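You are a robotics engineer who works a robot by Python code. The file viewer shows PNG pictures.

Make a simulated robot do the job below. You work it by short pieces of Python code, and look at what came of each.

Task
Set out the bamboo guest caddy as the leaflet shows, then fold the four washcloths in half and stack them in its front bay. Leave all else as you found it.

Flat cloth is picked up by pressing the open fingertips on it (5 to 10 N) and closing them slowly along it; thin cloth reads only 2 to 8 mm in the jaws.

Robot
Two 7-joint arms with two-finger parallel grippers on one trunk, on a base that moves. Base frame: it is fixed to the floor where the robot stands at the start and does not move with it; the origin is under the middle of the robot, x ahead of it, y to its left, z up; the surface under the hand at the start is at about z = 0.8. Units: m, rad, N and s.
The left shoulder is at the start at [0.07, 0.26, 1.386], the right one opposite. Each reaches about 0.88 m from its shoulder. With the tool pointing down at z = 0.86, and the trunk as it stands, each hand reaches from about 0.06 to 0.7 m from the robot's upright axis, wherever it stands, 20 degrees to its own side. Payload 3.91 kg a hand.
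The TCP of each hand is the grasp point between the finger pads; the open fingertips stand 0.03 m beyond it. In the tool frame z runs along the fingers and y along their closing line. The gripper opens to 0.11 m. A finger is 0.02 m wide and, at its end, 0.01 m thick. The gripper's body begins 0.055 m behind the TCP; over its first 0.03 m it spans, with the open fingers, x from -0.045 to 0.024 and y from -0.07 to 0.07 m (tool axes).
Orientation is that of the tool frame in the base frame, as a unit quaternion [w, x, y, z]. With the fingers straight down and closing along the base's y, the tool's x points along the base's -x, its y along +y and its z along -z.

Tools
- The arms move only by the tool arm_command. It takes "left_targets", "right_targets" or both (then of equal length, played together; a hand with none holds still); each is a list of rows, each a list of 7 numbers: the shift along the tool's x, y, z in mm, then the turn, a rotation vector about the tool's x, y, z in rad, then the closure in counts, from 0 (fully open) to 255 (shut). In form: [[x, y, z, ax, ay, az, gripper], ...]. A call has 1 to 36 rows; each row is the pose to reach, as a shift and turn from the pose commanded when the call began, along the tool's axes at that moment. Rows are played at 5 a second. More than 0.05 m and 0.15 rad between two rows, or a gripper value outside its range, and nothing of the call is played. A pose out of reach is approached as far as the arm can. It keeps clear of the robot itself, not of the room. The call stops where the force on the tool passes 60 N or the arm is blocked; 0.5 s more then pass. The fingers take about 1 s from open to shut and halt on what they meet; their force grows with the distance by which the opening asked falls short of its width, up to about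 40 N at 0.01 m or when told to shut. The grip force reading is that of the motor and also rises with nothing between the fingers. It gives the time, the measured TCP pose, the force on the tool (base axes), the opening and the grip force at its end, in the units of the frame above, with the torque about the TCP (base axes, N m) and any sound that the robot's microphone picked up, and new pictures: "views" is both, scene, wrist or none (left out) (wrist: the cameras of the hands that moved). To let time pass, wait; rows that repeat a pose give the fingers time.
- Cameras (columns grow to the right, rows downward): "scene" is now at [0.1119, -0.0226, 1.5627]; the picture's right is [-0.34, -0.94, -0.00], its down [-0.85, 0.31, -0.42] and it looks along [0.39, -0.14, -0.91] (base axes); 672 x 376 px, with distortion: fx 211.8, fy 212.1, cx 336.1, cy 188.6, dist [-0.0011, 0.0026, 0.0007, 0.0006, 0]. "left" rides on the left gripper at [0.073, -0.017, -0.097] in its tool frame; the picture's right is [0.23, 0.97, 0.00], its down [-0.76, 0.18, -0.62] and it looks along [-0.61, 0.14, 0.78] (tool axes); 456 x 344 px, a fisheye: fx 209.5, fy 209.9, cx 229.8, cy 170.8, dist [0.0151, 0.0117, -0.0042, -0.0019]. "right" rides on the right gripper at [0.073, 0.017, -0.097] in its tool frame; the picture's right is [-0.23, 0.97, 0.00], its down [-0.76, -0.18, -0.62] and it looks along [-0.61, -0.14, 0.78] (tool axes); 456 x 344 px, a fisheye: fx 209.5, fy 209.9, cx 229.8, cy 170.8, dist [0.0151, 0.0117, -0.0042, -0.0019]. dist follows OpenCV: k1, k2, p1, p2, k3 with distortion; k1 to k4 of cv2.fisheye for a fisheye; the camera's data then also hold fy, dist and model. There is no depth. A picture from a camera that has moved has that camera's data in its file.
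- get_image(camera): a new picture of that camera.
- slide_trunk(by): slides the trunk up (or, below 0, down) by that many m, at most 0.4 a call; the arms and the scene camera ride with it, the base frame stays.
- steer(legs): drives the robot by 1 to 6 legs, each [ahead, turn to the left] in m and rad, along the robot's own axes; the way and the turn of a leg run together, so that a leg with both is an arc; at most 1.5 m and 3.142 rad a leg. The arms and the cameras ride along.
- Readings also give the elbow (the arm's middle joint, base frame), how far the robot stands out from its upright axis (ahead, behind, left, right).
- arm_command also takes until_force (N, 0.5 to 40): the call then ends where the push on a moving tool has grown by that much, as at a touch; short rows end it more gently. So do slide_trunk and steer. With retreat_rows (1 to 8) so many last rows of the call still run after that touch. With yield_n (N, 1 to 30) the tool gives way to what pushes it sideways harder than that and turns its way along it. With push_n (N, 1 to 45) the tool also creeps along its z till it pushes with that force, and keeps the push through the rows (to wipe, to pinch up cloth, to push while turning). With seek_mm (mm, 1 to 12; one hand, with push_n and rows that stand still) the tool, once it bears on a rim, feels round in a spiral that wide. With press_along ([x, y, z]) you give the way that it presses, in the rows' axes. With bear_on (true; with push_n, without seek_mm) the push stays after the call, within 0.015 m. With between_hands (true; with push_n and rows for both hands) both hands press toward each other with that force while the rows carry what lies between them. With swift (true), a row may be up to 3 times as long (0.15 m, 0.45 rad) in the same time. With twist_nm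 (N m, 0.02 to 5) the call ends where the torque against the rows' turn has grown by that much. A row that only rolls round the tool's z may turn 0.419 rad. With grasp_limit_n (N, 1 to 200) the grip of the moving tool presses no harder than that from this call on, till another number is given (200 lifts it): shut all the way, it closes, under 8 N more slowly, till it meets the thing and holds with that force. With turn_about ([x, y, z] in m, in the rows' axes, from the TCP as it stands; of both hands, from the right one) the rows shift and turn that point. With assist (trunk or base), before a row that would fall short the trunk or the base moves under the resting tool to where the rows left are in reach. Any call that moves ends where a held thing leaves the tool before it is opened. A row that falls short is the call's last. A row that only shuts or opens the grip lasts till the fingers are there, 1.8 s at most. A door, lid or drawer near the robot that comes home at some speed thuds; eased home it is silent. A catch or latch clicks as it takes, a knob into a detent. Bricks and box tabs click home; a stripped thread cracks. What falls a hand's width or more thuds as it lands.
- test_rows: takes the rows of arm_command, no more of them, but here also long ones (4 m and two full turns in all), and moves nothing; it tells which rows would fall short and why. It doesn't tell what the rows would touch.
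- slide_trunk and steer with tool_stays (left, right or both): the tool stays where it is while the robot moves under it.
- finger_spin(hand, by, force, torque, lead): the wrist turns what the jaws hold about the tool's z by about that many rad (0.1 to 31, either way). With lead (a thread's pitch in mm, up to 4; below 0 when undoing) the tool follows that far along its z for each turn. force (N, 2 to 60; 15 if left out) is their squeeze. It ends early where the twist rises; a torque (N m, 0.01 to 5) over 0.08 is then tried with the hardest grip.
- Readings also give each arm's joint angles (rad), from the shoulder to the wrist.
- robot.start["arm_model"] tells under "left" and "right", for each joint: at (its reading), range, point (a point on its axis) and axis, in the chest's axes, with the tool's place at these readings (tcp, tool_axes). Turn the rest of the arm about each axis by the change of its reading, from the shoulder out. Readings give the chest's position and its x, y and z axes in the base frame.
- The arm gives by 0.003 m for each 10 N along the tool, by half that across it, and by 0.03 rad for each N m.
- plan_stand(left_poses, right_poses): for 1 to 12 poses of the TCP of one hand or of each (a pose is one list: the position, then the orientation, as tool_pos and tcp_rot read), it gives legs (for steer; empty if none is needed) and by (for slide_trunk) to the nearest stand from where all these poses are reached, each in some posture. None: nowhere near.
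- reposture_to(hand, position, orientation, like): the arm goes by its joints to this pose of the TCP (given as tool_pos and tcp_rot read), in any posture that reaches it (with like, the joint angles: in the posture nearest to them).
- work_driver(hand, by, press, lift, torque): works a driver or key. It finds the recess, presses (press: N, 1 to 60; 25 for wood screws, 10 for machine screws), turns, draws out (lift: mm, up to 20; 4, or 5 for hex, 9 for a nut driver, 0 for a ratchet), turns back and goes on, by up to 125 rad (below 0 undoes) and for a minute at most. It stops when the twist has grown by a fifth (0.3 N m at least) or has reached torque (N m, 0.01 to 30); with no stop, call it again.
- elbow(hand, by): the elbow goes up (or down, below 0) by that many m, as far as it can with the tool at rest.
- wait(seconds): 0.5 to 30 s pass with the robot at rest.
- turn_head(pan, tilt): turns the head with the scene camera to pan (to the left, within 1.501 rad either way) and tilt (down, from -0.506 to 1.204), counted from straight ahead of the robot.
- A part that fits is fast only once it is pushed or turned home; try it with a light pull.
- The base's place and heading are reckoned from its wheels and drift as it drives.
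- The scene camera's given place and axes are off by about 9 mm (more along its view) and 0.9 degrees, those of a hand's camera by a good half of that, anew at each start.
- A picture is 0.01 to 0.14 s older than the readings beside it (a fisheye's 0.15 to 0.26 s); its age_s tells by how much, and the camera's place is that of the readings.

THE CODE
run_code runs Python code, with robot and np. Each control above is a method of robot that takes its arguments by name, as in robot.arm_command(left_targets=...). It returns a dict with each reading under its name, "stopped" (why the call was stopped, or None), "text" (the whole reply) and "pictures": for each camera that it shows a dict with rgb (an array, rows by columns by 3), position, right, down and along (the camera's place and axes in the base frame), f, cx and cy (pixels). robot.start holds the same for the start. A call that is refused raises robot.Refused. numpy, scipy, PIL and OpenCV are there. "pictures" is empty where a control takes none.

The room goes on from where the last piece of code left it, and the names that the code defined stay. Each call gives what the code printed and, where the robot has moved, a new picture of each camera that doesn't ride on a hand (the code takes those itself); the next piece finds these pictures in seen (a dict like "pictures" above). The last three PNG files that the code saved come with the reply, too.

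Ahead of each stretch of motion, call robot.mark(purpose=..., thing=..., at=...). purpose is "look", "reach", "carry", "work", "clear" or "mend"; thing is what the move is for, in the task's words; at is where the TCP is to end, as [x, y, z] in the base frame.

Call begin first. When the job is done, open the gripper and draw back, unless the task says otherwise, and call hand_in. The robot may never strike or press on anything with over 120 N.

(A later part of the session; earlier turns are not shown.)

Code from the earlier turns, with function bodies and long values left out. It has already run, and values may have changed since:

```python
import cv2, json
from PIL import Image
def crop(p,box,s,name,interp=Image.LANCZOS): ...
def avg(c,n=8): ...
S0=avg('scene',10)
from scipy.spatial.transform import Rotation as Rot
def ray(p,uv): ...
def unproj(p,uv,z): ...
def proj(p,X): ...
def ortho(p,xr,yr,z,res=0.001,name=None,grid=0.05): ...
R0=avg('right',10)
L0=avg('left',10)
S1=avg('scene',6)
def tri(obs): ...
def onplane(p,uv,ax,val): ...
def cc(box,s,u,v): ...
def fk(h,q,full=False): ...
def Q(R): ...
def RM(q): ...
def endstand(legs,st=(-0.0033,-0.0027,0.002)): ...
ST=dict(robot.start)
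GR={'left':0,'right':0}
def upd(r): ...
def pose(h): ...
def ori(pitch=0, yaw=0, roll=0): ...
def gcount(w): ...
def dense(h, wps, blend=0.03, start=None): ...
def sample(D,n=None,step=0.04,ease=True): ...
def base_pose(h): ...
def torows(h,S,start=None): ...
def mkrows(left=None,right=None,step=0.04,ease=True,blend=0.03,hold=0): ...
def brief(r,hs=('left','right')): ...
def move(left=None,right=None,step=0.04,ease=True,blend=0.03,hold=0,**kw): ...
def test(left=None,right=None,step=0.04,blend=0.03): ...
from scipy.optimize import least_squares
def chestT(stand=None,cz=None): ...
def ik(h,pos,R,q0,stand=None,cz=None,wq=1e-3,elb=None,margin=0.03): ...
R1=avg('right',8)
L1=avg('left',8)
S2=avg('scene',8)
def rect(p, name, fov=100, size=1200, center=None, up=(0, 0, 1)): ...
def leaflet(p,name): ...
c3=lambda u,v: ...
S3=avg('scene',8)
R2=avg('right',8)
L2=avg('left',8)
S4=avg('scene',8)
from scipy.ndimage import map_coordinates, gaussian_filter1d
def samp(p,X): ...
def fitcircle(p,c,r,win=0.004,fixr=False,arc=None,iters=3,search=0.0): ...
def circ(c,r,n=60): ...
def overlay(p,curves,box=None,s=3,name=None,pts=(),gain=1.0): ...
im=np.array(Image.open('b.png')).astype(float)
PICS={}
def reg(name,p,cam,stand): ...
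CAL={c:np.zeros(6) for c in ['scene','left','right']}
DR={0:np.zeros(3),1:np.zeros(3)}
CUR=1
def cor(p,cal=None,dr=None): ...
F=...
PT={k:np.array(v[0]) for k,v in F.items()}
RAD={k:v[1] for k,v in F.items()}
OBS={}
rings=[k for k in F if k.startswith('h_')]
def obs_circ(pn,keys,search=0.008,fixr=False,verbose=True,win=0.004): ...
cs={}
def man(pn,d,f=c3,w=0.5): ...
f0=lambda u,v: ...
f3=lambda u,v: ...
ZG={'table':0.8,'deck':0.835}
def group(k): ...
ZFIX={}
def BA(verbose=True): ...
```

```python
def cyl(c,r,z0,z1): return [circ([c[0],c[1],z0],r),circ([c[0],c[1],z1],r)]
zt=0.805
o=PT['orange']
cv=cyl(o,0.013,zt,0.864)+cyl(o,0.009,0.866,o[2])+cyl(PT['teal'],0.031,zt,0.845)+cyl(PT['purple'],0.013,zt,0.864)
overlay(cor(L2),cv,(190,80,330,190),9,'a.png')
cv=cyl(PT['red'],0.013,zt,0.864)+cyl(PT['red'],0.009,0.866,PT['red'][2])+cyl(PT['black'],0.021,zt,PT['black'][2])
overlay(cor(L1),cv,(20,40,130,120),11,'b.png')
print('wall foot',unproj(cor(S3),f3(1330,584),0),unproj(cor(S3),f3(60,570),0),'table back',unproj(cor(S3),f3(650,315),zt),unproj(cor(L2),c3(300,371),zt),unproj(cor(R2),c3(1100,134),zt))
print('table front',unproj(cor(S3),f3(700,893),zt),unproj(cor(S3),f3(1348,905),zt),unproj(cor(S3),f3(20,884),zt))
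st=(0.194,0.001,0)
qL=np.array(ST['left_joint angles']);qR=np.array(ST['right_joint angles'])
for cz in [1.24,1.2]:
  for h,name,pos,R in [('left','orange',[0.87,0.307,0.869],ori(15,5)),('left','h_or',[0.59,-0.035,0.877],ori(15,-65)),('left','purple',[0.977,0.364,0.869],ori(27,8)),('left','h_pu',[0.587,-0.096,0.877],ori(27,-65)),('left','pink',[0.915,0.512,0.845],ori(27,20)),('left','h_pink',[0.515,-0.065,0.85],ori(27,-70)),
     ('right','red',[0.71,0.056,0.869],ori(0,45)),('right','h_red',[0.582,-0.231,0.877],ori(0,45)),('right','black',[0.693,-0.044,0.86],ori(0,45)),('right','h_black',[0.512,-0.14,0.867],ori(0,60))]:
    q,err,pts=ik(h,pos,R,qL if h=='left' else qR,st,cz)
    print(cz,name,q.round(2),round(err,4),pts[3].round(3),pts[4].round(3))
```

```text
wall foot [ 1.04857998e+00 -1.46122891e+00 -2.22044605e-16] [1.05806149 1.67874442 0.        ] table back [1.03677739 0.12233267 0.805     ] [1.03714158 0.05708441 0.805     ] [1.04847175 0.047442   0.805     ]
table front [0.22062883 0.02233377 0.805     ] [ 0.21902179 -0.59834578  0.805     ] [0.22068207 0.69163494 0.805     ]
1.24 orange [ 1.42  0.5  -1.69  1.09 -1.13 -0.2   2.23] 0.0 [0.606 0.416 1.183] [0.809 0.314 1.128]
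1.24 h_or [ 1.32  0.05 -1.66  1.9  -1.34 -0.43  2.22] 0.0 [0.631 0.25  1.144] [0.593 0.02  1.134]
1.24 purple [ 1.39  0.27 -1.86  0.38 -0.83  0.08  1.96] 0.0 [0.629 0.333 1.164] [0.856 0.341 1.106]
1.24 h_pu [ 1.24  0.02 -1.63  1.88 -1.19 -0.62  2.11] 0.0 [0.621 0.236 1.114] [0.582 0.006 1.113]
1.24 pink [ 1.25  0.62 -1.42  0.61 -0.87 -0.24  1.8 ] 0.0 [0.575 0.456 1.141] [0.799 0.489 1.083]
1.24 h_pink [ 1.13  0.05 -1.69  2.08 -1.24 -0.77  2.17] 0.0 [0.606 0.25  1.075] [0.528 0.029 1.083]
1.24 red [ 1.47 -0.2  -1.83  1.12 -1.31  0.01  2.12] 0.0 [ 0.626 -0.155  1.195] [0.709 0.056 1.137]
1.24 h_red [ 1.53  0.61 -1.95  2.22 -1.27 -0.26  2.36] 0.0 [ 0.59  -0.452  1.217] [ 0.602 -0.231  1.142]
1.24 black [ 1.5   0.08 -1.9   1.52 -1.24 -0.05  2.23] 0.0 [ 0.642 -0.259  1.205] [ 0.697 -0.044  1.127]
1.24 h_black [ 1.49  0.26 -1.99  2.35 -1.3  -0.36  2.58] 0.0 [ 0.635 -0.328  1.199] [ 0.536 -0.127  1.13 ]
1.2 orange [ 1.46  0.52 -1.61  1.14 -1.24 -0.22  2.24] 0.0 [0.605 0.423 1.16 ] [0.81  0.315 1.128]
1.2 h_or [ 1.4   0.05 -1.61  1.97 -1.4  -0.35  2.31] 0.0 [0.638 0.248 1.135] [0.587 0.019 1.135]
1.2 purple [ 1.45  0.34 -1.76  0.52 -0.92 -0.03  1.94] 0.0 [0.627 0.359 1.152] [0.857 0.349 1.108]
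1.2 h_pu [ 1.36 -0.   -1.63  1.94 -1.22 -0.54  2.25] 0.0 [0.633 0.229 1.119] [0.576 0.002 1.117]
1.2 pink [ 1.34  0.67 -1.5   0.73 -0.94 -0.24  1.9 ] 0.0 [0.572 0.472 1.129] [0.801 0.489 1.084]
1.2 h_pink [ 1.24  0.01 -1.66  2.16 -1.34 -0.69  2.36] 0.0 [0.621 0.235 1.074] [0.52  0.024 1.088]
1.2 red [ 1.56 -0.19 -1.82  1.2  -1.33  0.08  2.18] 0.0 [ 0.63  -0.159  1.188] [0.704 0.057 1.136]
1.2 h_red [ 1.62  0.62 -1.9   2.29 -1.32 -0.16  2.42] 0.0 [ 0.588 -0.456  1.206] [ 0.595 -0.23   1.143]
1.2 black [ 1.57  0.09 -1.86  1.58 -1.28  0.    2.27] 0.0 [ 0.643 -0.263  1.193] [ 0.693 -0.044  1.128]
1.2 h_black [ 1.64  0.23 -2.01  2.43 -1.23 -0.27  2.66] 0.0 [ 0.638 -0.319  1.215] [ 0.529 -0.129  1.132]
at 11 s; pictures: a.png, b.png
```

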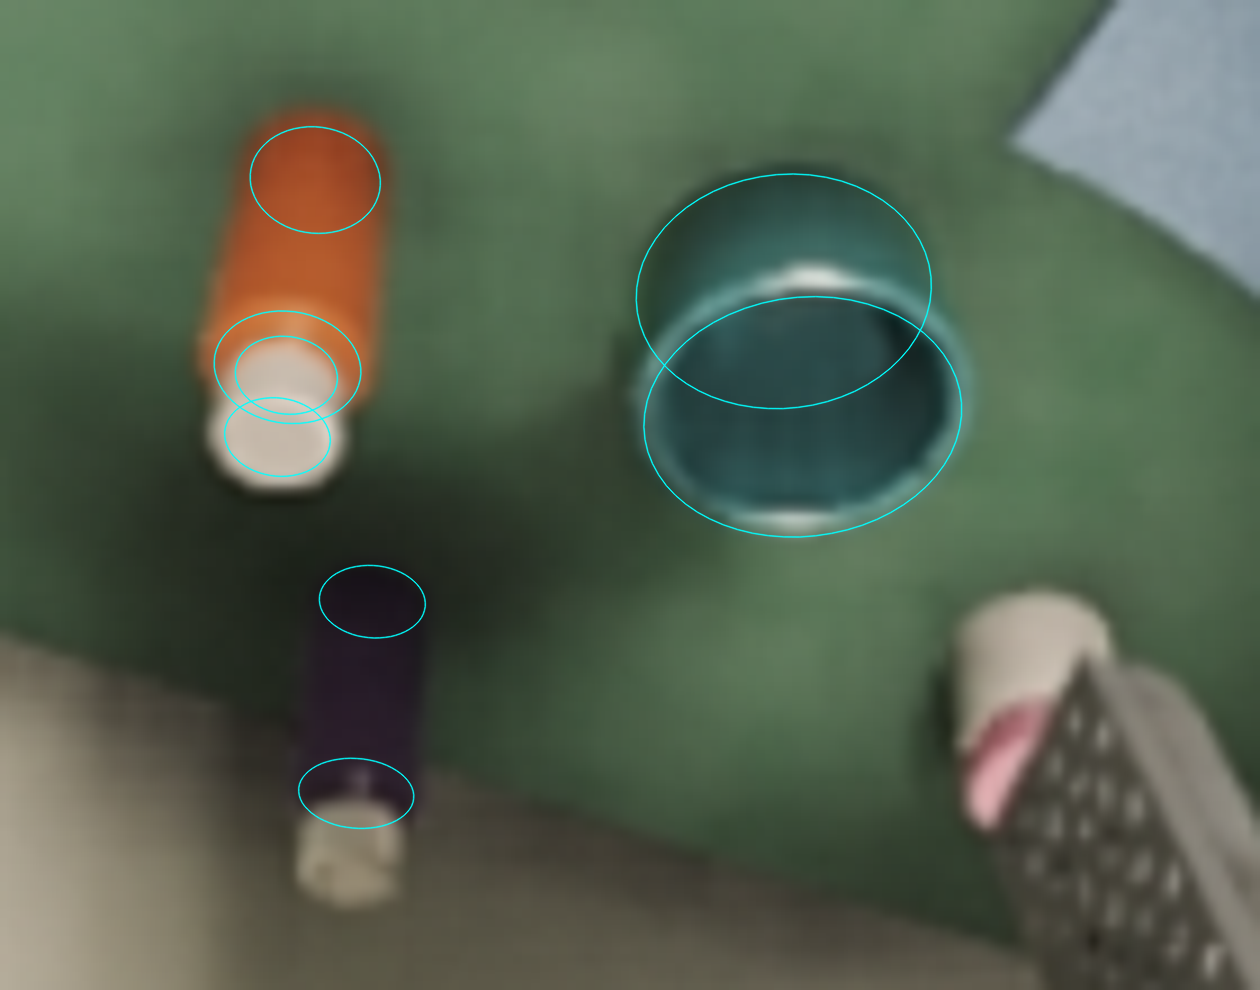

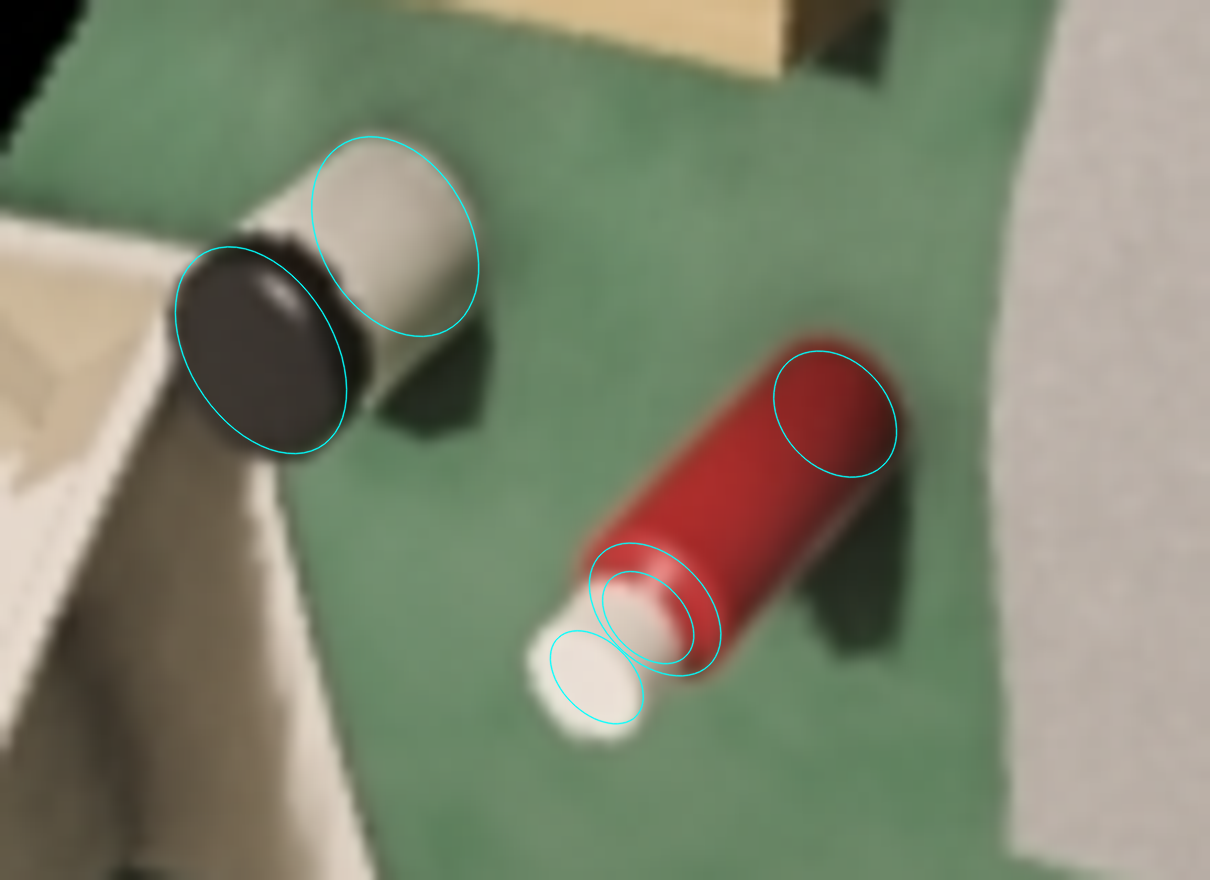

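```python
wr=[([0.74,-0.22,1.2],ori(8,15),gcount(0.09)),([0.695,0.04,1.10],ori(0,45),gcount(0.065))]
wl=[([0.835,0.303,1.10],ori(15,5),gcount(0.065))]
test(wl,wr)
robot.mark(purpose='reach',thing='the red bottle',at=[0.695,0.04,0.95])
r=move(wl,wr)
r=upd(robot.slide_trunk(by=-0.15)); brief(r)
NP=[3]
def snap(cam,n=6):
    NP[0]+=1; name=cam[0].upper()+'%d'%(NP[0]+10); p=avg(cam,n); reg(name,p,cam,CUR)
    if cam!='scene': p['tool']=pose(cam)
    return name
a=snap('right'); b=snap('left'); print(a,b)
crop(PICS[a],(0,0,456,344),3,'a.png');crop(PICS[b],(0,0,456,344),3,'b.png')
```

```text
14 rows: every row is in reach
t 14.1 stopped: None | base [0.1941, 0.001, -0.002] chest z 1.3851
  left [0.8353, 0.3024, 1.1003] [0.13, -0.045, 0.99, 0.004] F [-0.1, 0.0, 0.0] M [0.0, -0.01, 0.0] w 0.066 g 0.0 elb [0.594, 0.452, 1.386] q [1.583, 0.616, -1.693, 1.422, -1.292, -0.176, 2.461]
  right [0.6948, 0.0393, 1.0993] [0.002, -0.383, 0.924, 0.0] F [-0.1, 0.0, 0.1] M [0.0, -0.01, -0.01] w 0.065 g 0.0 elb [0.63, -0.176, 1.446] q [1.77, -0.152, -1.974, 1.449, -1.162, 0.243, 2.393]
  ! left joints allow a turn about the tool's z of: [5.76, -0.524]
  ! right joints allow a turn about the tool's z of: [0.698, -3.316]
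t 16.6 stopped: None | base [0.1941, 0.001, -0.002] chest z 1.2368
  left [0.835, 0.3035, 0.9506] [0.13, -0.045, 0.99, 0.004] F [0.1, -0.1, -0.1] M [0.01, 0.01, 0.0] w 0.066 g 0.0 elb [0.594, 0.452, 1.238] q [1.588, 0.616, -1.709, 1.424, -1.281, -0.171, 2.463]
  right [0.6944, 0.0397, 0.9504] [0.003, -0.383, 0.924, 0.0] F [0.1, 0.0, -0.1] M [-0.01, 0.03, 0.0] w 0.065 g 0.1 elb [0.631, -0.177, 1.297] q [1.765, -0.15, -1.969, 1.447, -1.166, 0.237, 2.391]
R14 L15
at 17 s; pictures: scene, a.png, b.png
```

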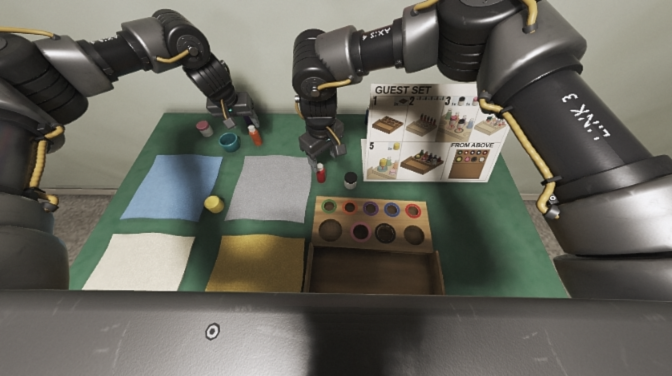

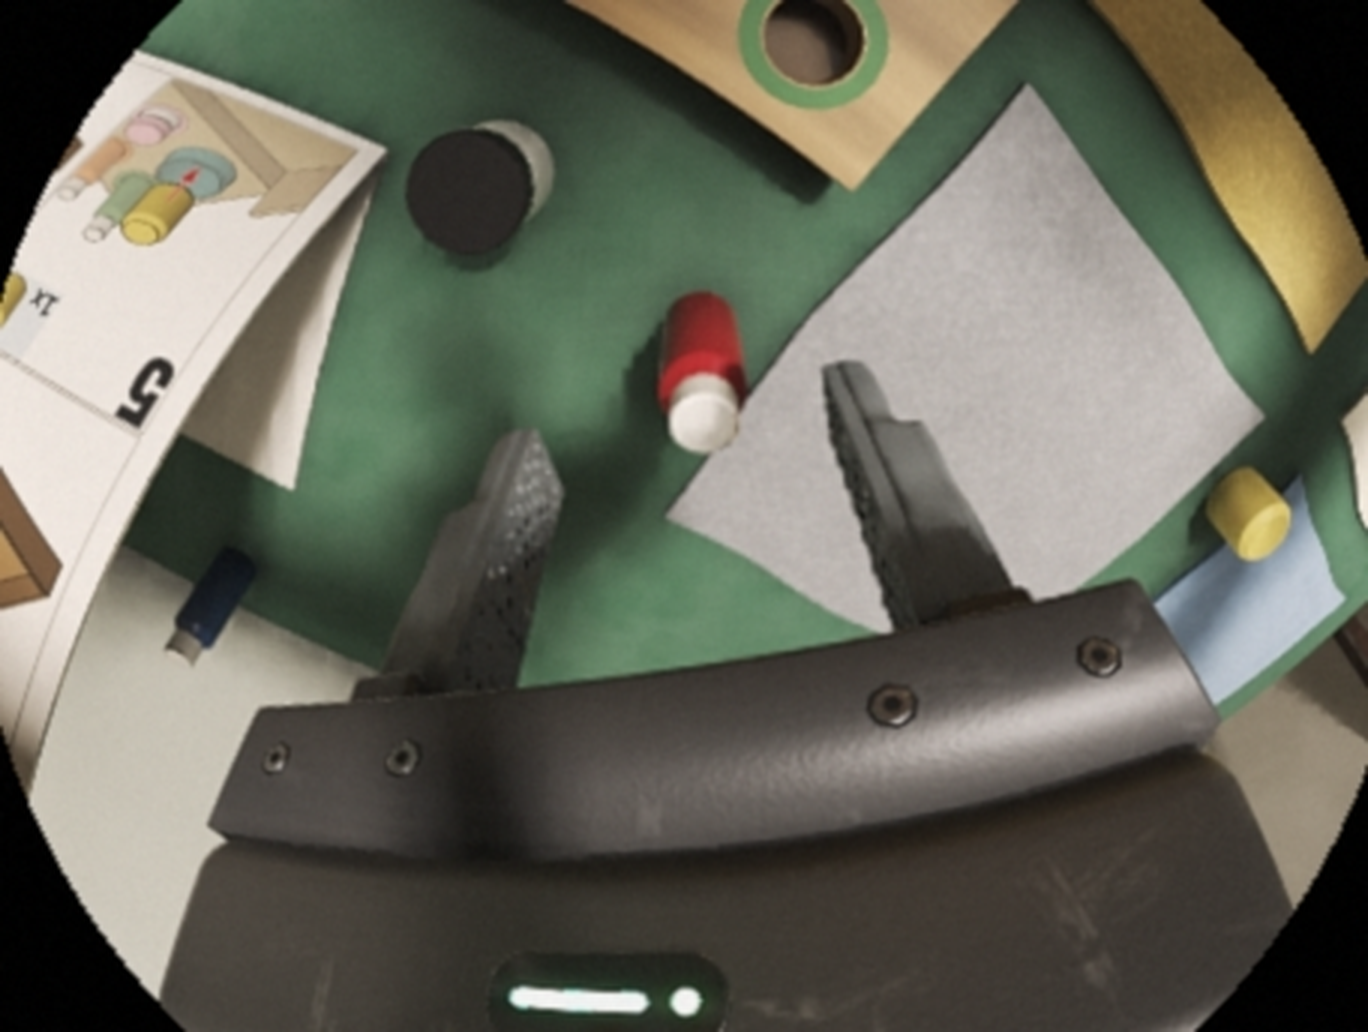

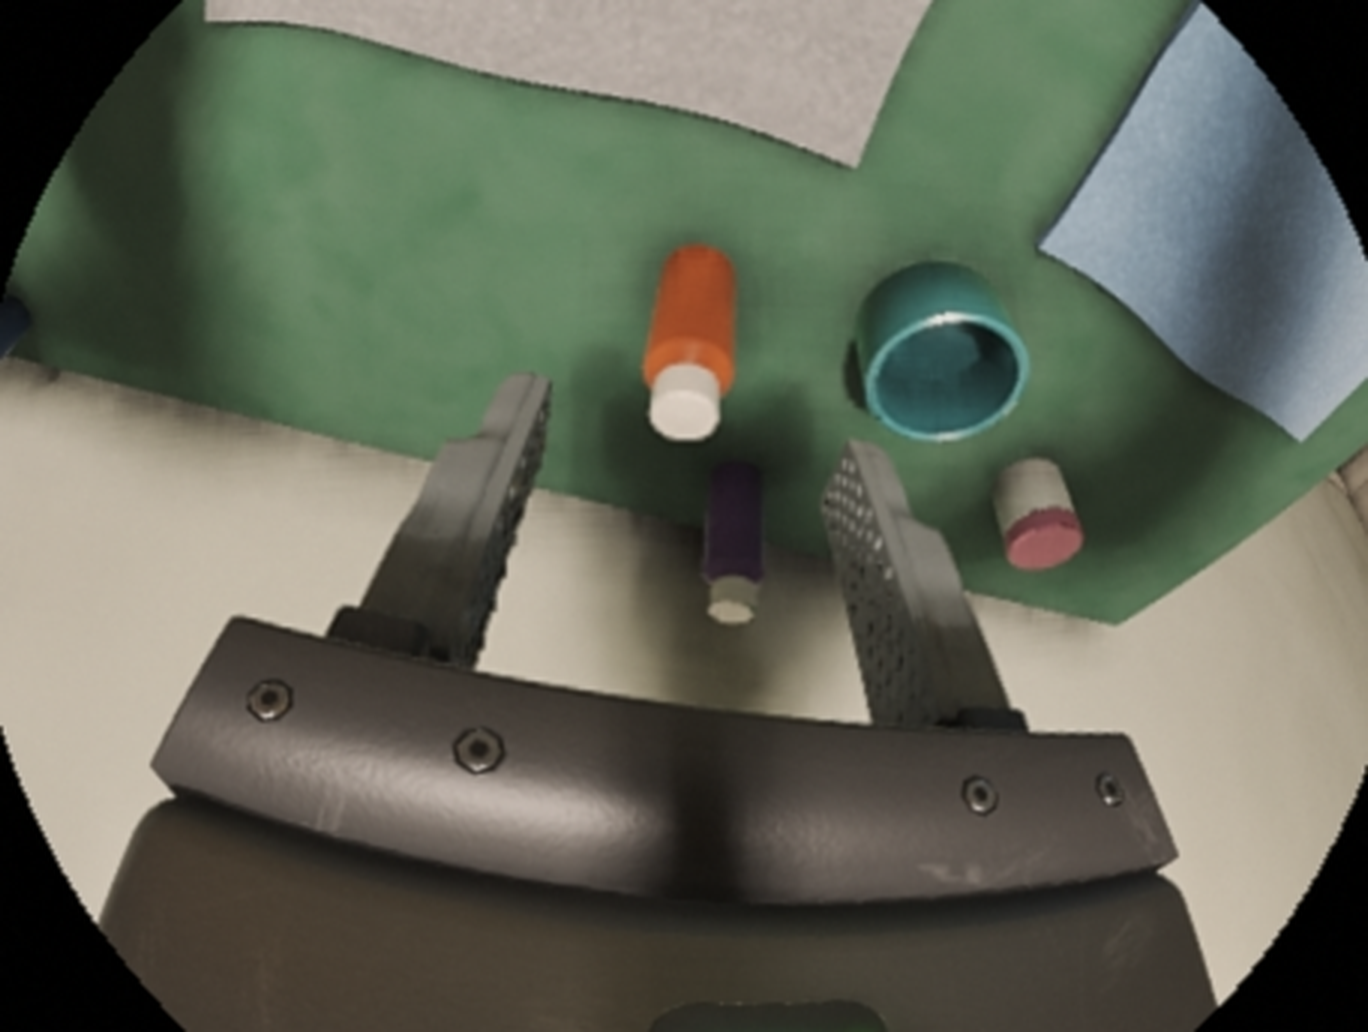

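```python
man('R14',{'red':(702,424),'black':(469,191),'blue':(178,658),'grey_FR':(666,517),'grey_NR':(1027,83),'grey_NL':(1265,415),'cad_BL':(854,191),'lf_BL':(386,151),'lf_back':(294,490),'candle':(1265,531),'blue_NL':(1345,600)},w=0.7)
man('L15',{'orange':(685,418),'purple':(731,612),'teal':(945,378),'pink':(1043,547),'grey_FR':(205,22),'grey_FL':(857,169),'blue_FR':(1038,246),'blue_FL':(1302,441)},w=0.7)
RAD['h_green']=0.0235
p=cor(PICS['R14']); c,r_,e=fitcircle(p,PT['h_green'],0.0235,arc=(-60,150),fixr=True,search=0.003); print(c-PT['h_green'],e); OBS[('R14','h_green')]=(proj(p,c),0.7)
for k in [('S0','pink'),('S0','teal')]: OBS[k]=(OBS[k][0],0.3)
BA()
def edges(p,uv,nrm,win=2.5):
    if '_f' not in p: p['_f']=p['rgb'].astype(np.float32)
    t=np.linspace(-win,win,int(win*10)+1); U=uv[:,None]+nrm[:,None]*t[None,:,None]
    I=np.stack([map_coordinates(p['_f'][:,:,k],[U[...,1].ravel(),U[...,0].ravel()],order=1,mode='nearest') for k in range(3)],-1).reshape(len(uv),len(t),3)
    I=(I/255)**2.2*255
    g=np.linalg.norm(gaussian_filter1d(I,2.5,axis=1,order=1,mode='nearest'),axis=2)
    k=np.argmax(g*np.exp(-(t/win)**2*0.5),1); gm=g[np.arange(len(k)),k][:,None]
    w=np.clip(g-0.6*gm,0,None)*(np.abs(t[None]-t[k][:,None])<1.3)+1e-12
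    return (w*t).sum(1)/w.sum(1),gm[:,0]
def cylpts(p,v,h0,h1,bottom=True,sides=(1,-1)):
    x,y,r,z0=v; o=p['position']; d=o[:2]-[x,y]; D=np.linalg.norm(d); a0=np.arctan2(d[1],d[0]); da=np.arccos(min(r/D,1))
    X=[];N=[]
    for s in sides:
        a=a0+s*da; n=np.array([np.cos(a),np.sin(a),0])
        for z in np.linspace(z0+h0,z0+h1,14): X.append(np.array([x,y,z])+r*n); N.append([0,0,1])
    if bottom:
        for a in np.linspace(a0-da*0.85,a0+da*0.85,16):
            n=np.array([np.cos(a),np.sin(a),0]); X.append(np.array([x,y,z0])+r*n); N.append([-n[1],n[0],0])
    X=np.array(X);T=np.array(N,float); uv=proj(p,X); t=proj(p,X+T*1e-4)-uv; t/=np.linalg.norm(t,axis=1,keepdims=True)
    return uv,np.stack([-t[:,1],t[:,0]],1),X
def fitcyl(pns,v,h0=0.004,h1=0.05,fix=(),bottom=True,win=3,sides=(1,-1)):
    ps=[cor(PICS[n]) for n in pns]; v=np.array(v,float); free=[i for i in range(4) if i not in fix]
    for it in range(4):
        E=[]
        for p in ps:
            uv,n,_=cylpts(p,v,h0,h1,bottom,sides); t,g=edges(p,uv,n,win); E.append((uv+n*t[:,None],n,np.sqrt(np.minimum(g/np.median(g),1.3))))
        def f(u):
            w=v.copy(); w[free]=u
            return np.concatenate([((cylpts(p,w,h0,h1,bottom,sides)[0]-e)*n).sum(1)*wt for p,(e,n,wt) in zip(ps,E)]+[(w-v)[free]*10])
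        s=least_squares(f,v[free],loss='cauchy',f_scale=0.3,x_scale=0.001); v[free]=s.x; win=max(win*0.75,1.5)
    print(pns,'cyl',v.round(4),'res',np.median(np.abs(s.fun)).round(2)); return v
print(PT['red'],PT['orange'],PT['purple'])
vr=fitcyl(['R14','L1','R0'],[*PT['red'][:2],0.015,0.802])
vr1=fitcyl(['R14'],vr,fix=(3,))
vo=fitcyl(['L15','L2','L1','R1'],[*PT['orange'][:2],0.015,0.802])
vo1=fitcyl(['L15'],vo,fix=(3,))
overlay(cor(PICS['R14']),cyl(vr,vr[2],vr[3],0.864)+cyl(vr,0.011,0.868,0.882),(195,85,275,165),12,'a.png')
overlay(cor(PICS['L15']),cyl(vo,vo[2],vo[3],0.864)+cyl(vo,0.011,0.868,0.882),(190,70,270,155),12,'b.png')
for k in ['h_green','h_orange','h_purple','h_blue','h_red','h_pink','h_black']:
    c,r_,e=fitcircle(cor(R0),PT[k],0.0155 if k not in('h_pink','h_black') else 0.022,win=0.002); print(k,((c-PT[k])*1000).round(1),round(r_*1000,2))
print(fitcircle(cor(PICS['R14']),PT['h_green'],0.0155,win=0.002))
```

```text
[0.00096225 0.00011299 0.        ] 9.838709802700073e-05
scene [ 5.1 -5.3 -4.1] [-0.35 -0.67 -0.49]
left [-0.7 -4.3  3.7] [-0.12 -0.47  0.06]
right [ 1.   1.3 -0.3] [0.17 0.   0.24]
drift {0: [-4.1, -0.4, -1.8]} z [0.8062 0.8336]
S0 rms 0.29 []
S2 rms 0.07 []
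S3 rms 0.29 []
S4 rms 0.09 []
R0 rms 0.32 []
L1 rms 0.59 [('orange', np.float64(1.6)), ('purple', np.float64(1.0)), ('blue', np.float64(1.4)), ('pink', np.float64(0.8))]
L0 rms 0.47 [('wht_FR', np.float64(0.8))]
R1 rms 0.3 []
R2 rms 0.26 []
L2 rms 0.49 []
R14 rms 0.14 []
L15 rms 0.3 []
[0.71138524 0.05634504 0.88031072] [0.8775537  0.30823922 0.880088  ] [0.98541828 0.36414373 0.88321703]
['R14', 'L1', 'R0'] cyl [0.7101 0.0559 0.0149 0.8021] res 0.08
['R14'] cyl [0.7098 0.0557 0.0148 0.8021] res 0.05
['L15', 'L2', 'L1', 'R1'] cyl [0.8749 0.3068 0.0142 0.8032] res 0.16
['L15'] cyl [0.8742 0.3068 0.0143 0.8032] res 0.05
h_green [-0.1 -0.3  0. ] 15.17
h_orange [-0.  -0.1  0. ] 15.43
h_purple [-0.1 -0.2  0. ] 15.21
h_blue [-0.1 -0.   0. ] 15.29
h_red [-0.1  0.   0. ] 15.18
h_pink [ 0.1 -0.3  0. ] 21.99
h_black [ 0.8 -1.3  0. ] 22.35
(array([0.59507114, 0.0251039 , 0.83353314]), np.float64(0.015619935294793396), np.float64(6.748306742911675e-05))
at 17 s; pictures: a.png, b.png
```

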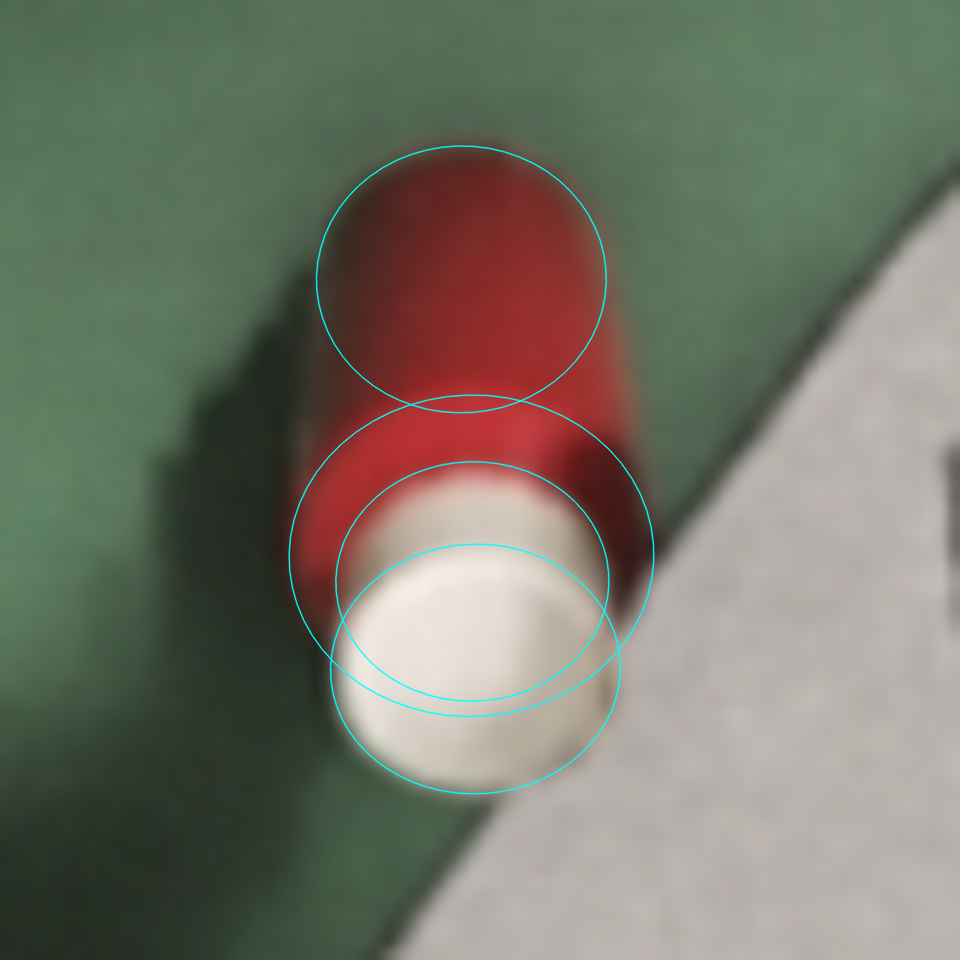

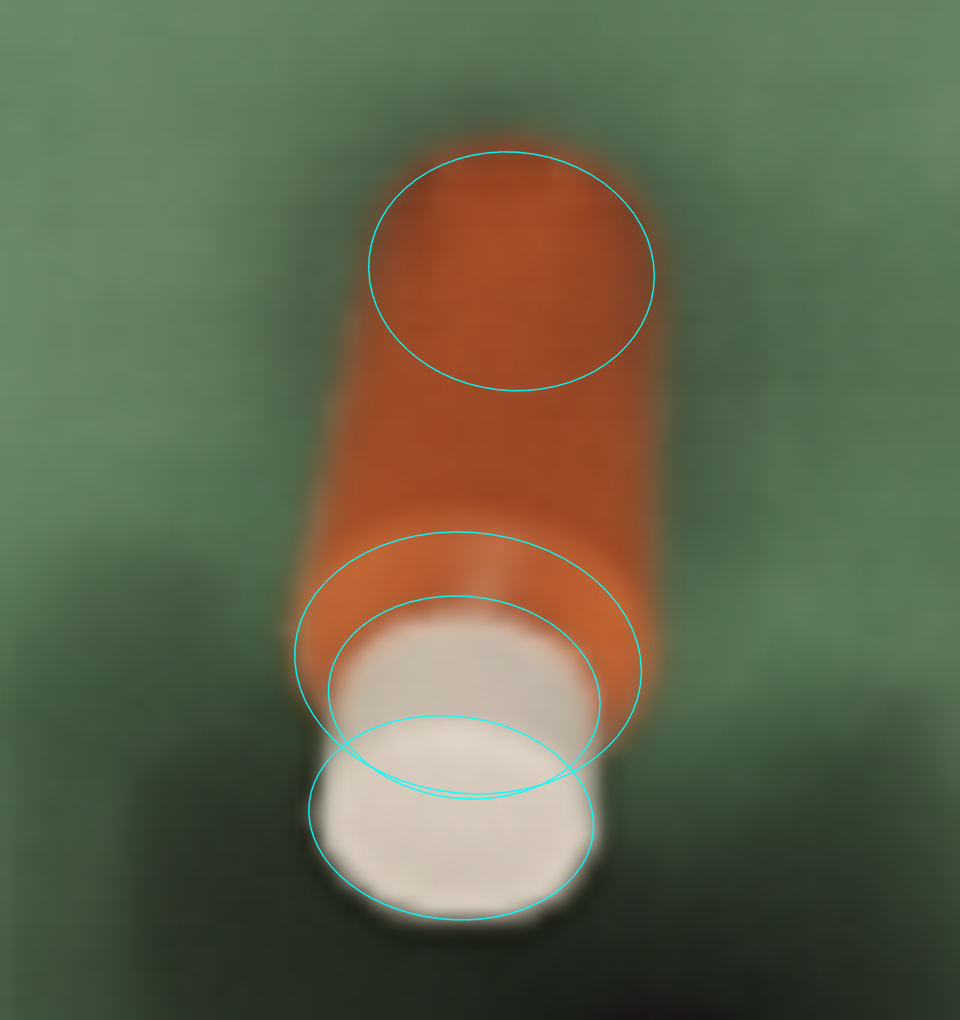

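```python
def rows_of(h,wps,step=0.04,blend=0.03,ease=True): return mkrows(**{h:wps},step=step,blend=blend,ease=ease)[h+'_targets']
def run(h,rows,quiet=False,**kw):
    r=upd(robot.arm_command(**{h+'_targets':rows},**kw)); GR[h]=rows[-1][6]
    if not quiet: brief(r,[h])
    return r
def grasp(h,wps,lim=15,step=0.03,blend=0.02,g=255):
    rows=rows_of(h,wps,step,blend); rows.append(rows[-1][:6]+[g])
    return run(h,rows,grasp_limit_n=lim)
robot.mark(purpose='reach',thing='the red bottle',at=[0.7104,0.056,0.868])
r=grasp('right',[([0.7104,0.056,0.915],ori(0,45),gcount(0.055)),([0.7104,0.056,0.868],None,gcount(0.048))])
a=snap('right'); print(a)
v=fitcyl([a],[0.7104,0.056,0.015,0.802],h0=0.002,h1=0.022,fix=(3,))
overlay(cor(PICS[a]),cyl(v,v[2],v[3],0.864)+cyl(v,0.011,0.868,0.882),(130,50,330,260),5,'a.png');
```

```text
t 20.0 stopped: None | base [0.1941, 0.001, -0.002] chest z 1.2368
  right [0.7107, 0.0564, 0.8668] [-0.002, -0.384, 0.923, -0.001] F [-0.4, -0.1, 0.5] M [0.0, 0.02, 0.0] w 0.0289 g 12.1 elb [0.626, -0.1419, 1.23] q [1.593, -0.248, -2.077, 1.192, -1.103, 0.206, 2.264]
  ! right joints allow a turn about the tool's z of: [0.873, -5.585]
R16
['R16'] cyl [0.7118 0.0569 0.0152 0.802 ] res 0.12
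at 20 s; pictures: scene, a.png
```

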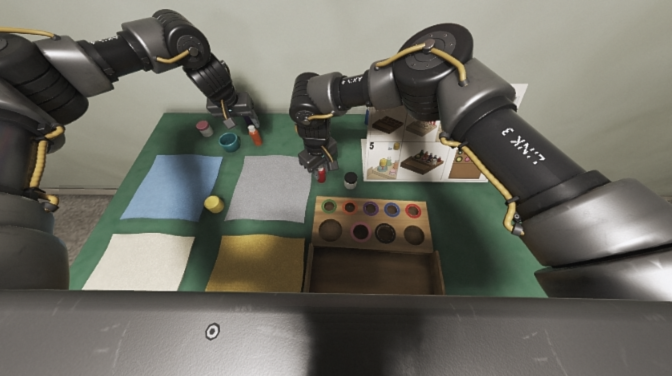

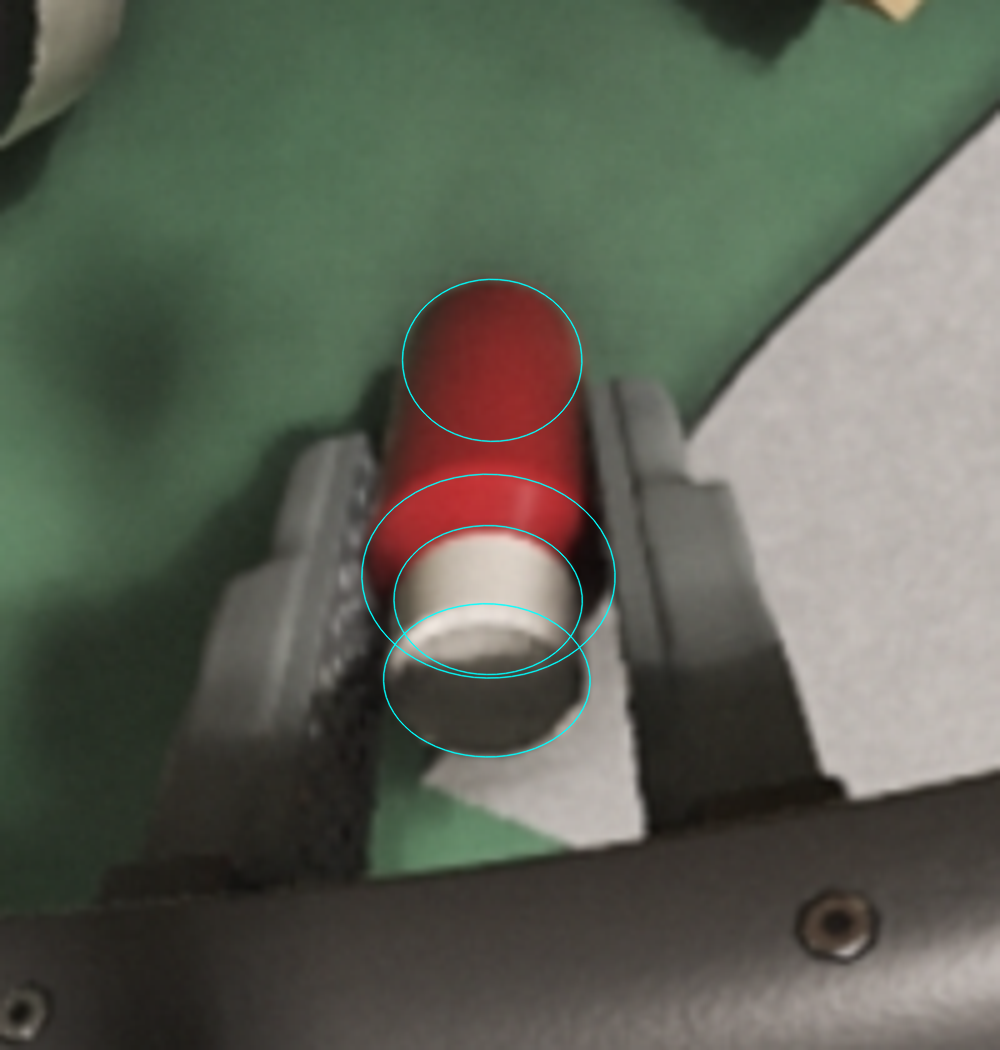

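```python
HELD={}
def sethold(h,X,r):
    p,R=pose(h); HELD[h]=dict(off=R.T@(np.array(X)-p),up=R.T@np.array([0,0,1.]),r=r); print('in tool',(HELD[h]['off']*1000).round(1),HELD[h]['up'].round(3))
def upright(h,R):
    u=R@HELD[h]['up']; ax=np.cross(u,[0,0,1.]); return Rot.from_rotvec(ax).as_matrix()@R
def tcp_for(h,X,R): return np.array(X)-R@HELD[h]['off']
sethold('right',[0.7113,0.0566,0.802],0.015)
Rr=upright('right',ori(0,45)); H=PT['h_red'].copy()
T=tcp_for('right',H+[0,0,0.007],Rr); print(T)
p0,_=pose('right')
wp=[(p0+[0,0,0.07],None),(T+[0,0,0.03],Rr),(T,Rr)]
test(right=wp)
robot.mark(purpose='carry',thing='the red bottle',at=list(T-[0,0,0.03]))
r=move(right=wp,blend=0.035,hold=1)
def align(h,key,R_ring=None,arc=100,show='a.png',h1=0.022,sides=(1,-1)):
    a=snap(h); p=cor(PICS[a]); tp,R=pose(h); B=tp+R@HELD[h]['off']
    az=np.degrees(np.arctan2(*(p['position']-PT[key])[[1,0]]))
    c,rr,e=fitcircle(p,PT[key],R_ring or RAD[key],arc=(az-arc,az+arc),fixr=True,win=0.003)
    v=fitcyl([a],[B[0],B[1],HELD[h]['r'],B[2]],h0=0.002,h1=h1,fix=(3,),win=2.5,sides=sides)
    print(a,'ring-PT',((c-PT[key])*1000).round(1),'e',round(e*1000,2),'| held-pred',((v[:2]-B[:2])*1000).round(1),'| ring-held',((c[:2]-v[:2])*1000).round(1))
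    u=proj(p,B).astype(int); w=int(max(45,HELD[h]['r']*2400))
    overlay(p,[circ(c,rr),circ([v[0],v[1],v[3]],v[2])],(u[0]-w,u[1]-w,u[0]+w,u[1]+w),450/w,show)
    return a,c,v
a,c,v=align('right','h_red')
crop(PICS[a],(0,0,456,344),3,'b.png')
```

```text
in tool [-0.9 -0.3 64.8] [ 0.004 -0.    -1.   ]
[ 0.58174826 -0.23064515  0.90555824]
12 rows: every row is in reach
t 23.5 stopped: None | base [0.1941, 0.001, -0.002] chest z 1.2377
  right [0.581, -0.2307, 0.906] [-0.003, -0.382, 0.924, 0.0] F [-0.1, -0.1, -0.2] M [0.01, -0.01, 0.0] w 0.0289 g 11.8 elb [0.598, -0.439, 1.276] q [1.733, 0.557, -2.115, 2.279, -1.129, -0.178, 2.428]
  ! right joints allow a turn about the tool's z of: [0.524, -5.411]
['R17'] cyl [ 0.5822 -0.2304  0.0149  0.8412] res 0.08
R17 ring-PT [-0.   0.3  0. ] e 0.1 | held-pred [0.8 0. ] | ring-held [0.1 0.3]
at 24 s; pictures: scene, a.png, b.png
```

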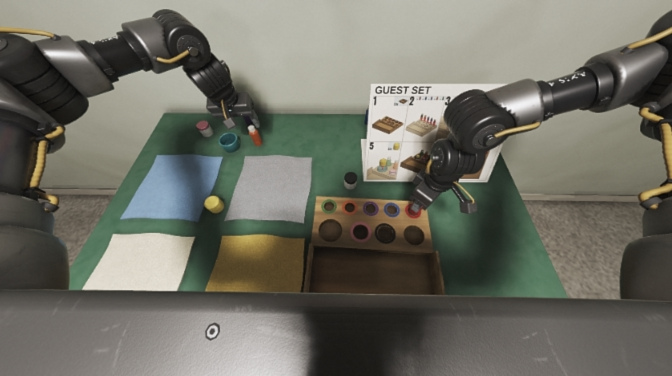

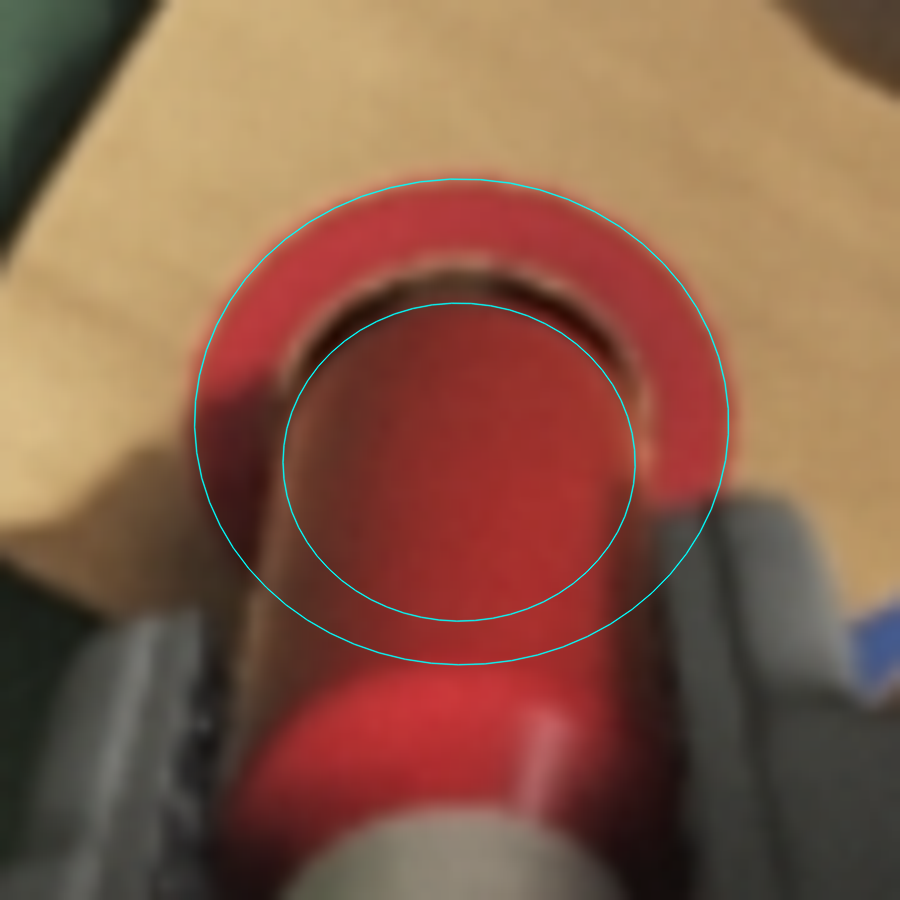

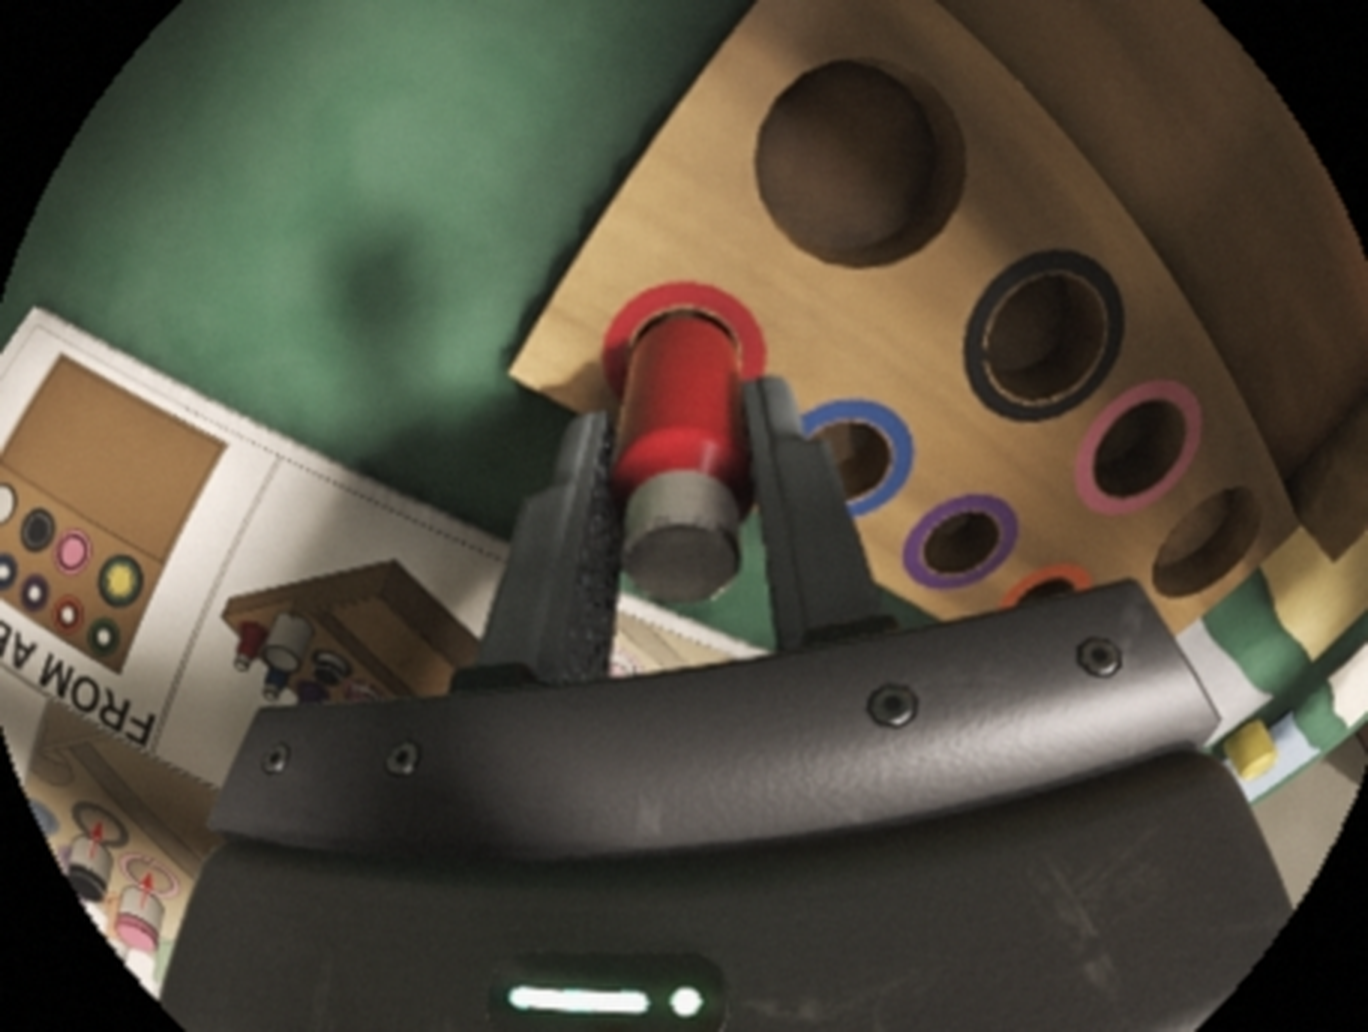

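```python
def insert(h,dxy,depth,f=6,first=0.004,step=0.005):
    p,R=pose(h); zs=np.arange(first,depth+1e-6,step); 
    if zs[-1]<depth-1e-4: zs=np.r_[zs,depth]
    rows=[[*(R.T@np.array([dxy[0],dxy[1],-z])*1000),0,0,0,GR[h]] for z in zs]
    rows=[[float(x) for x in r_] for r_ in rows]
    r=run(h,rows,until_force=f); p2,R2=pose(h); print('bottom now',(p2+R2@HELD[h]['off']).round(4)); return r
r=insert('right',(-0.0002,0.0003),0.038)
a=snap('right'); crop(PICS[a],(130,50,330,260),5,'a.png')
```

```text
t 25.7 stopped: stopped in row 8 (right hand): the force on the tool changed by as much as was asked; the commanded pose now lies on the row's line, as far along as the tool got | base [0.1941, 0.001, -0.002] chest z 1.236
  right [0.5809, -0.2301, 0.8744] [-0.004, -0.382, 0.924, -0.001] F [0.5, 0.3, 0.5] M [-0.05, -0.01, 0.0] w 0.0289 g 11.7 elb [0.601, -0.437, 1.247] q [1.651, 0.552, -2.126, 2.229, -1.115, -0.241, 2.384]
  ! right joints allow a turn about the tool's z of: [0.524, -5.411]
  ! stopped in row 8 (right hand): the force on the tool changed by as much as was asked; the commanded pose now lies on the row's line, as far along as the tool got
bottom now [ 0.5813 -0.23    0.8096]
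at 26 s; pictures: scene, a.png
```

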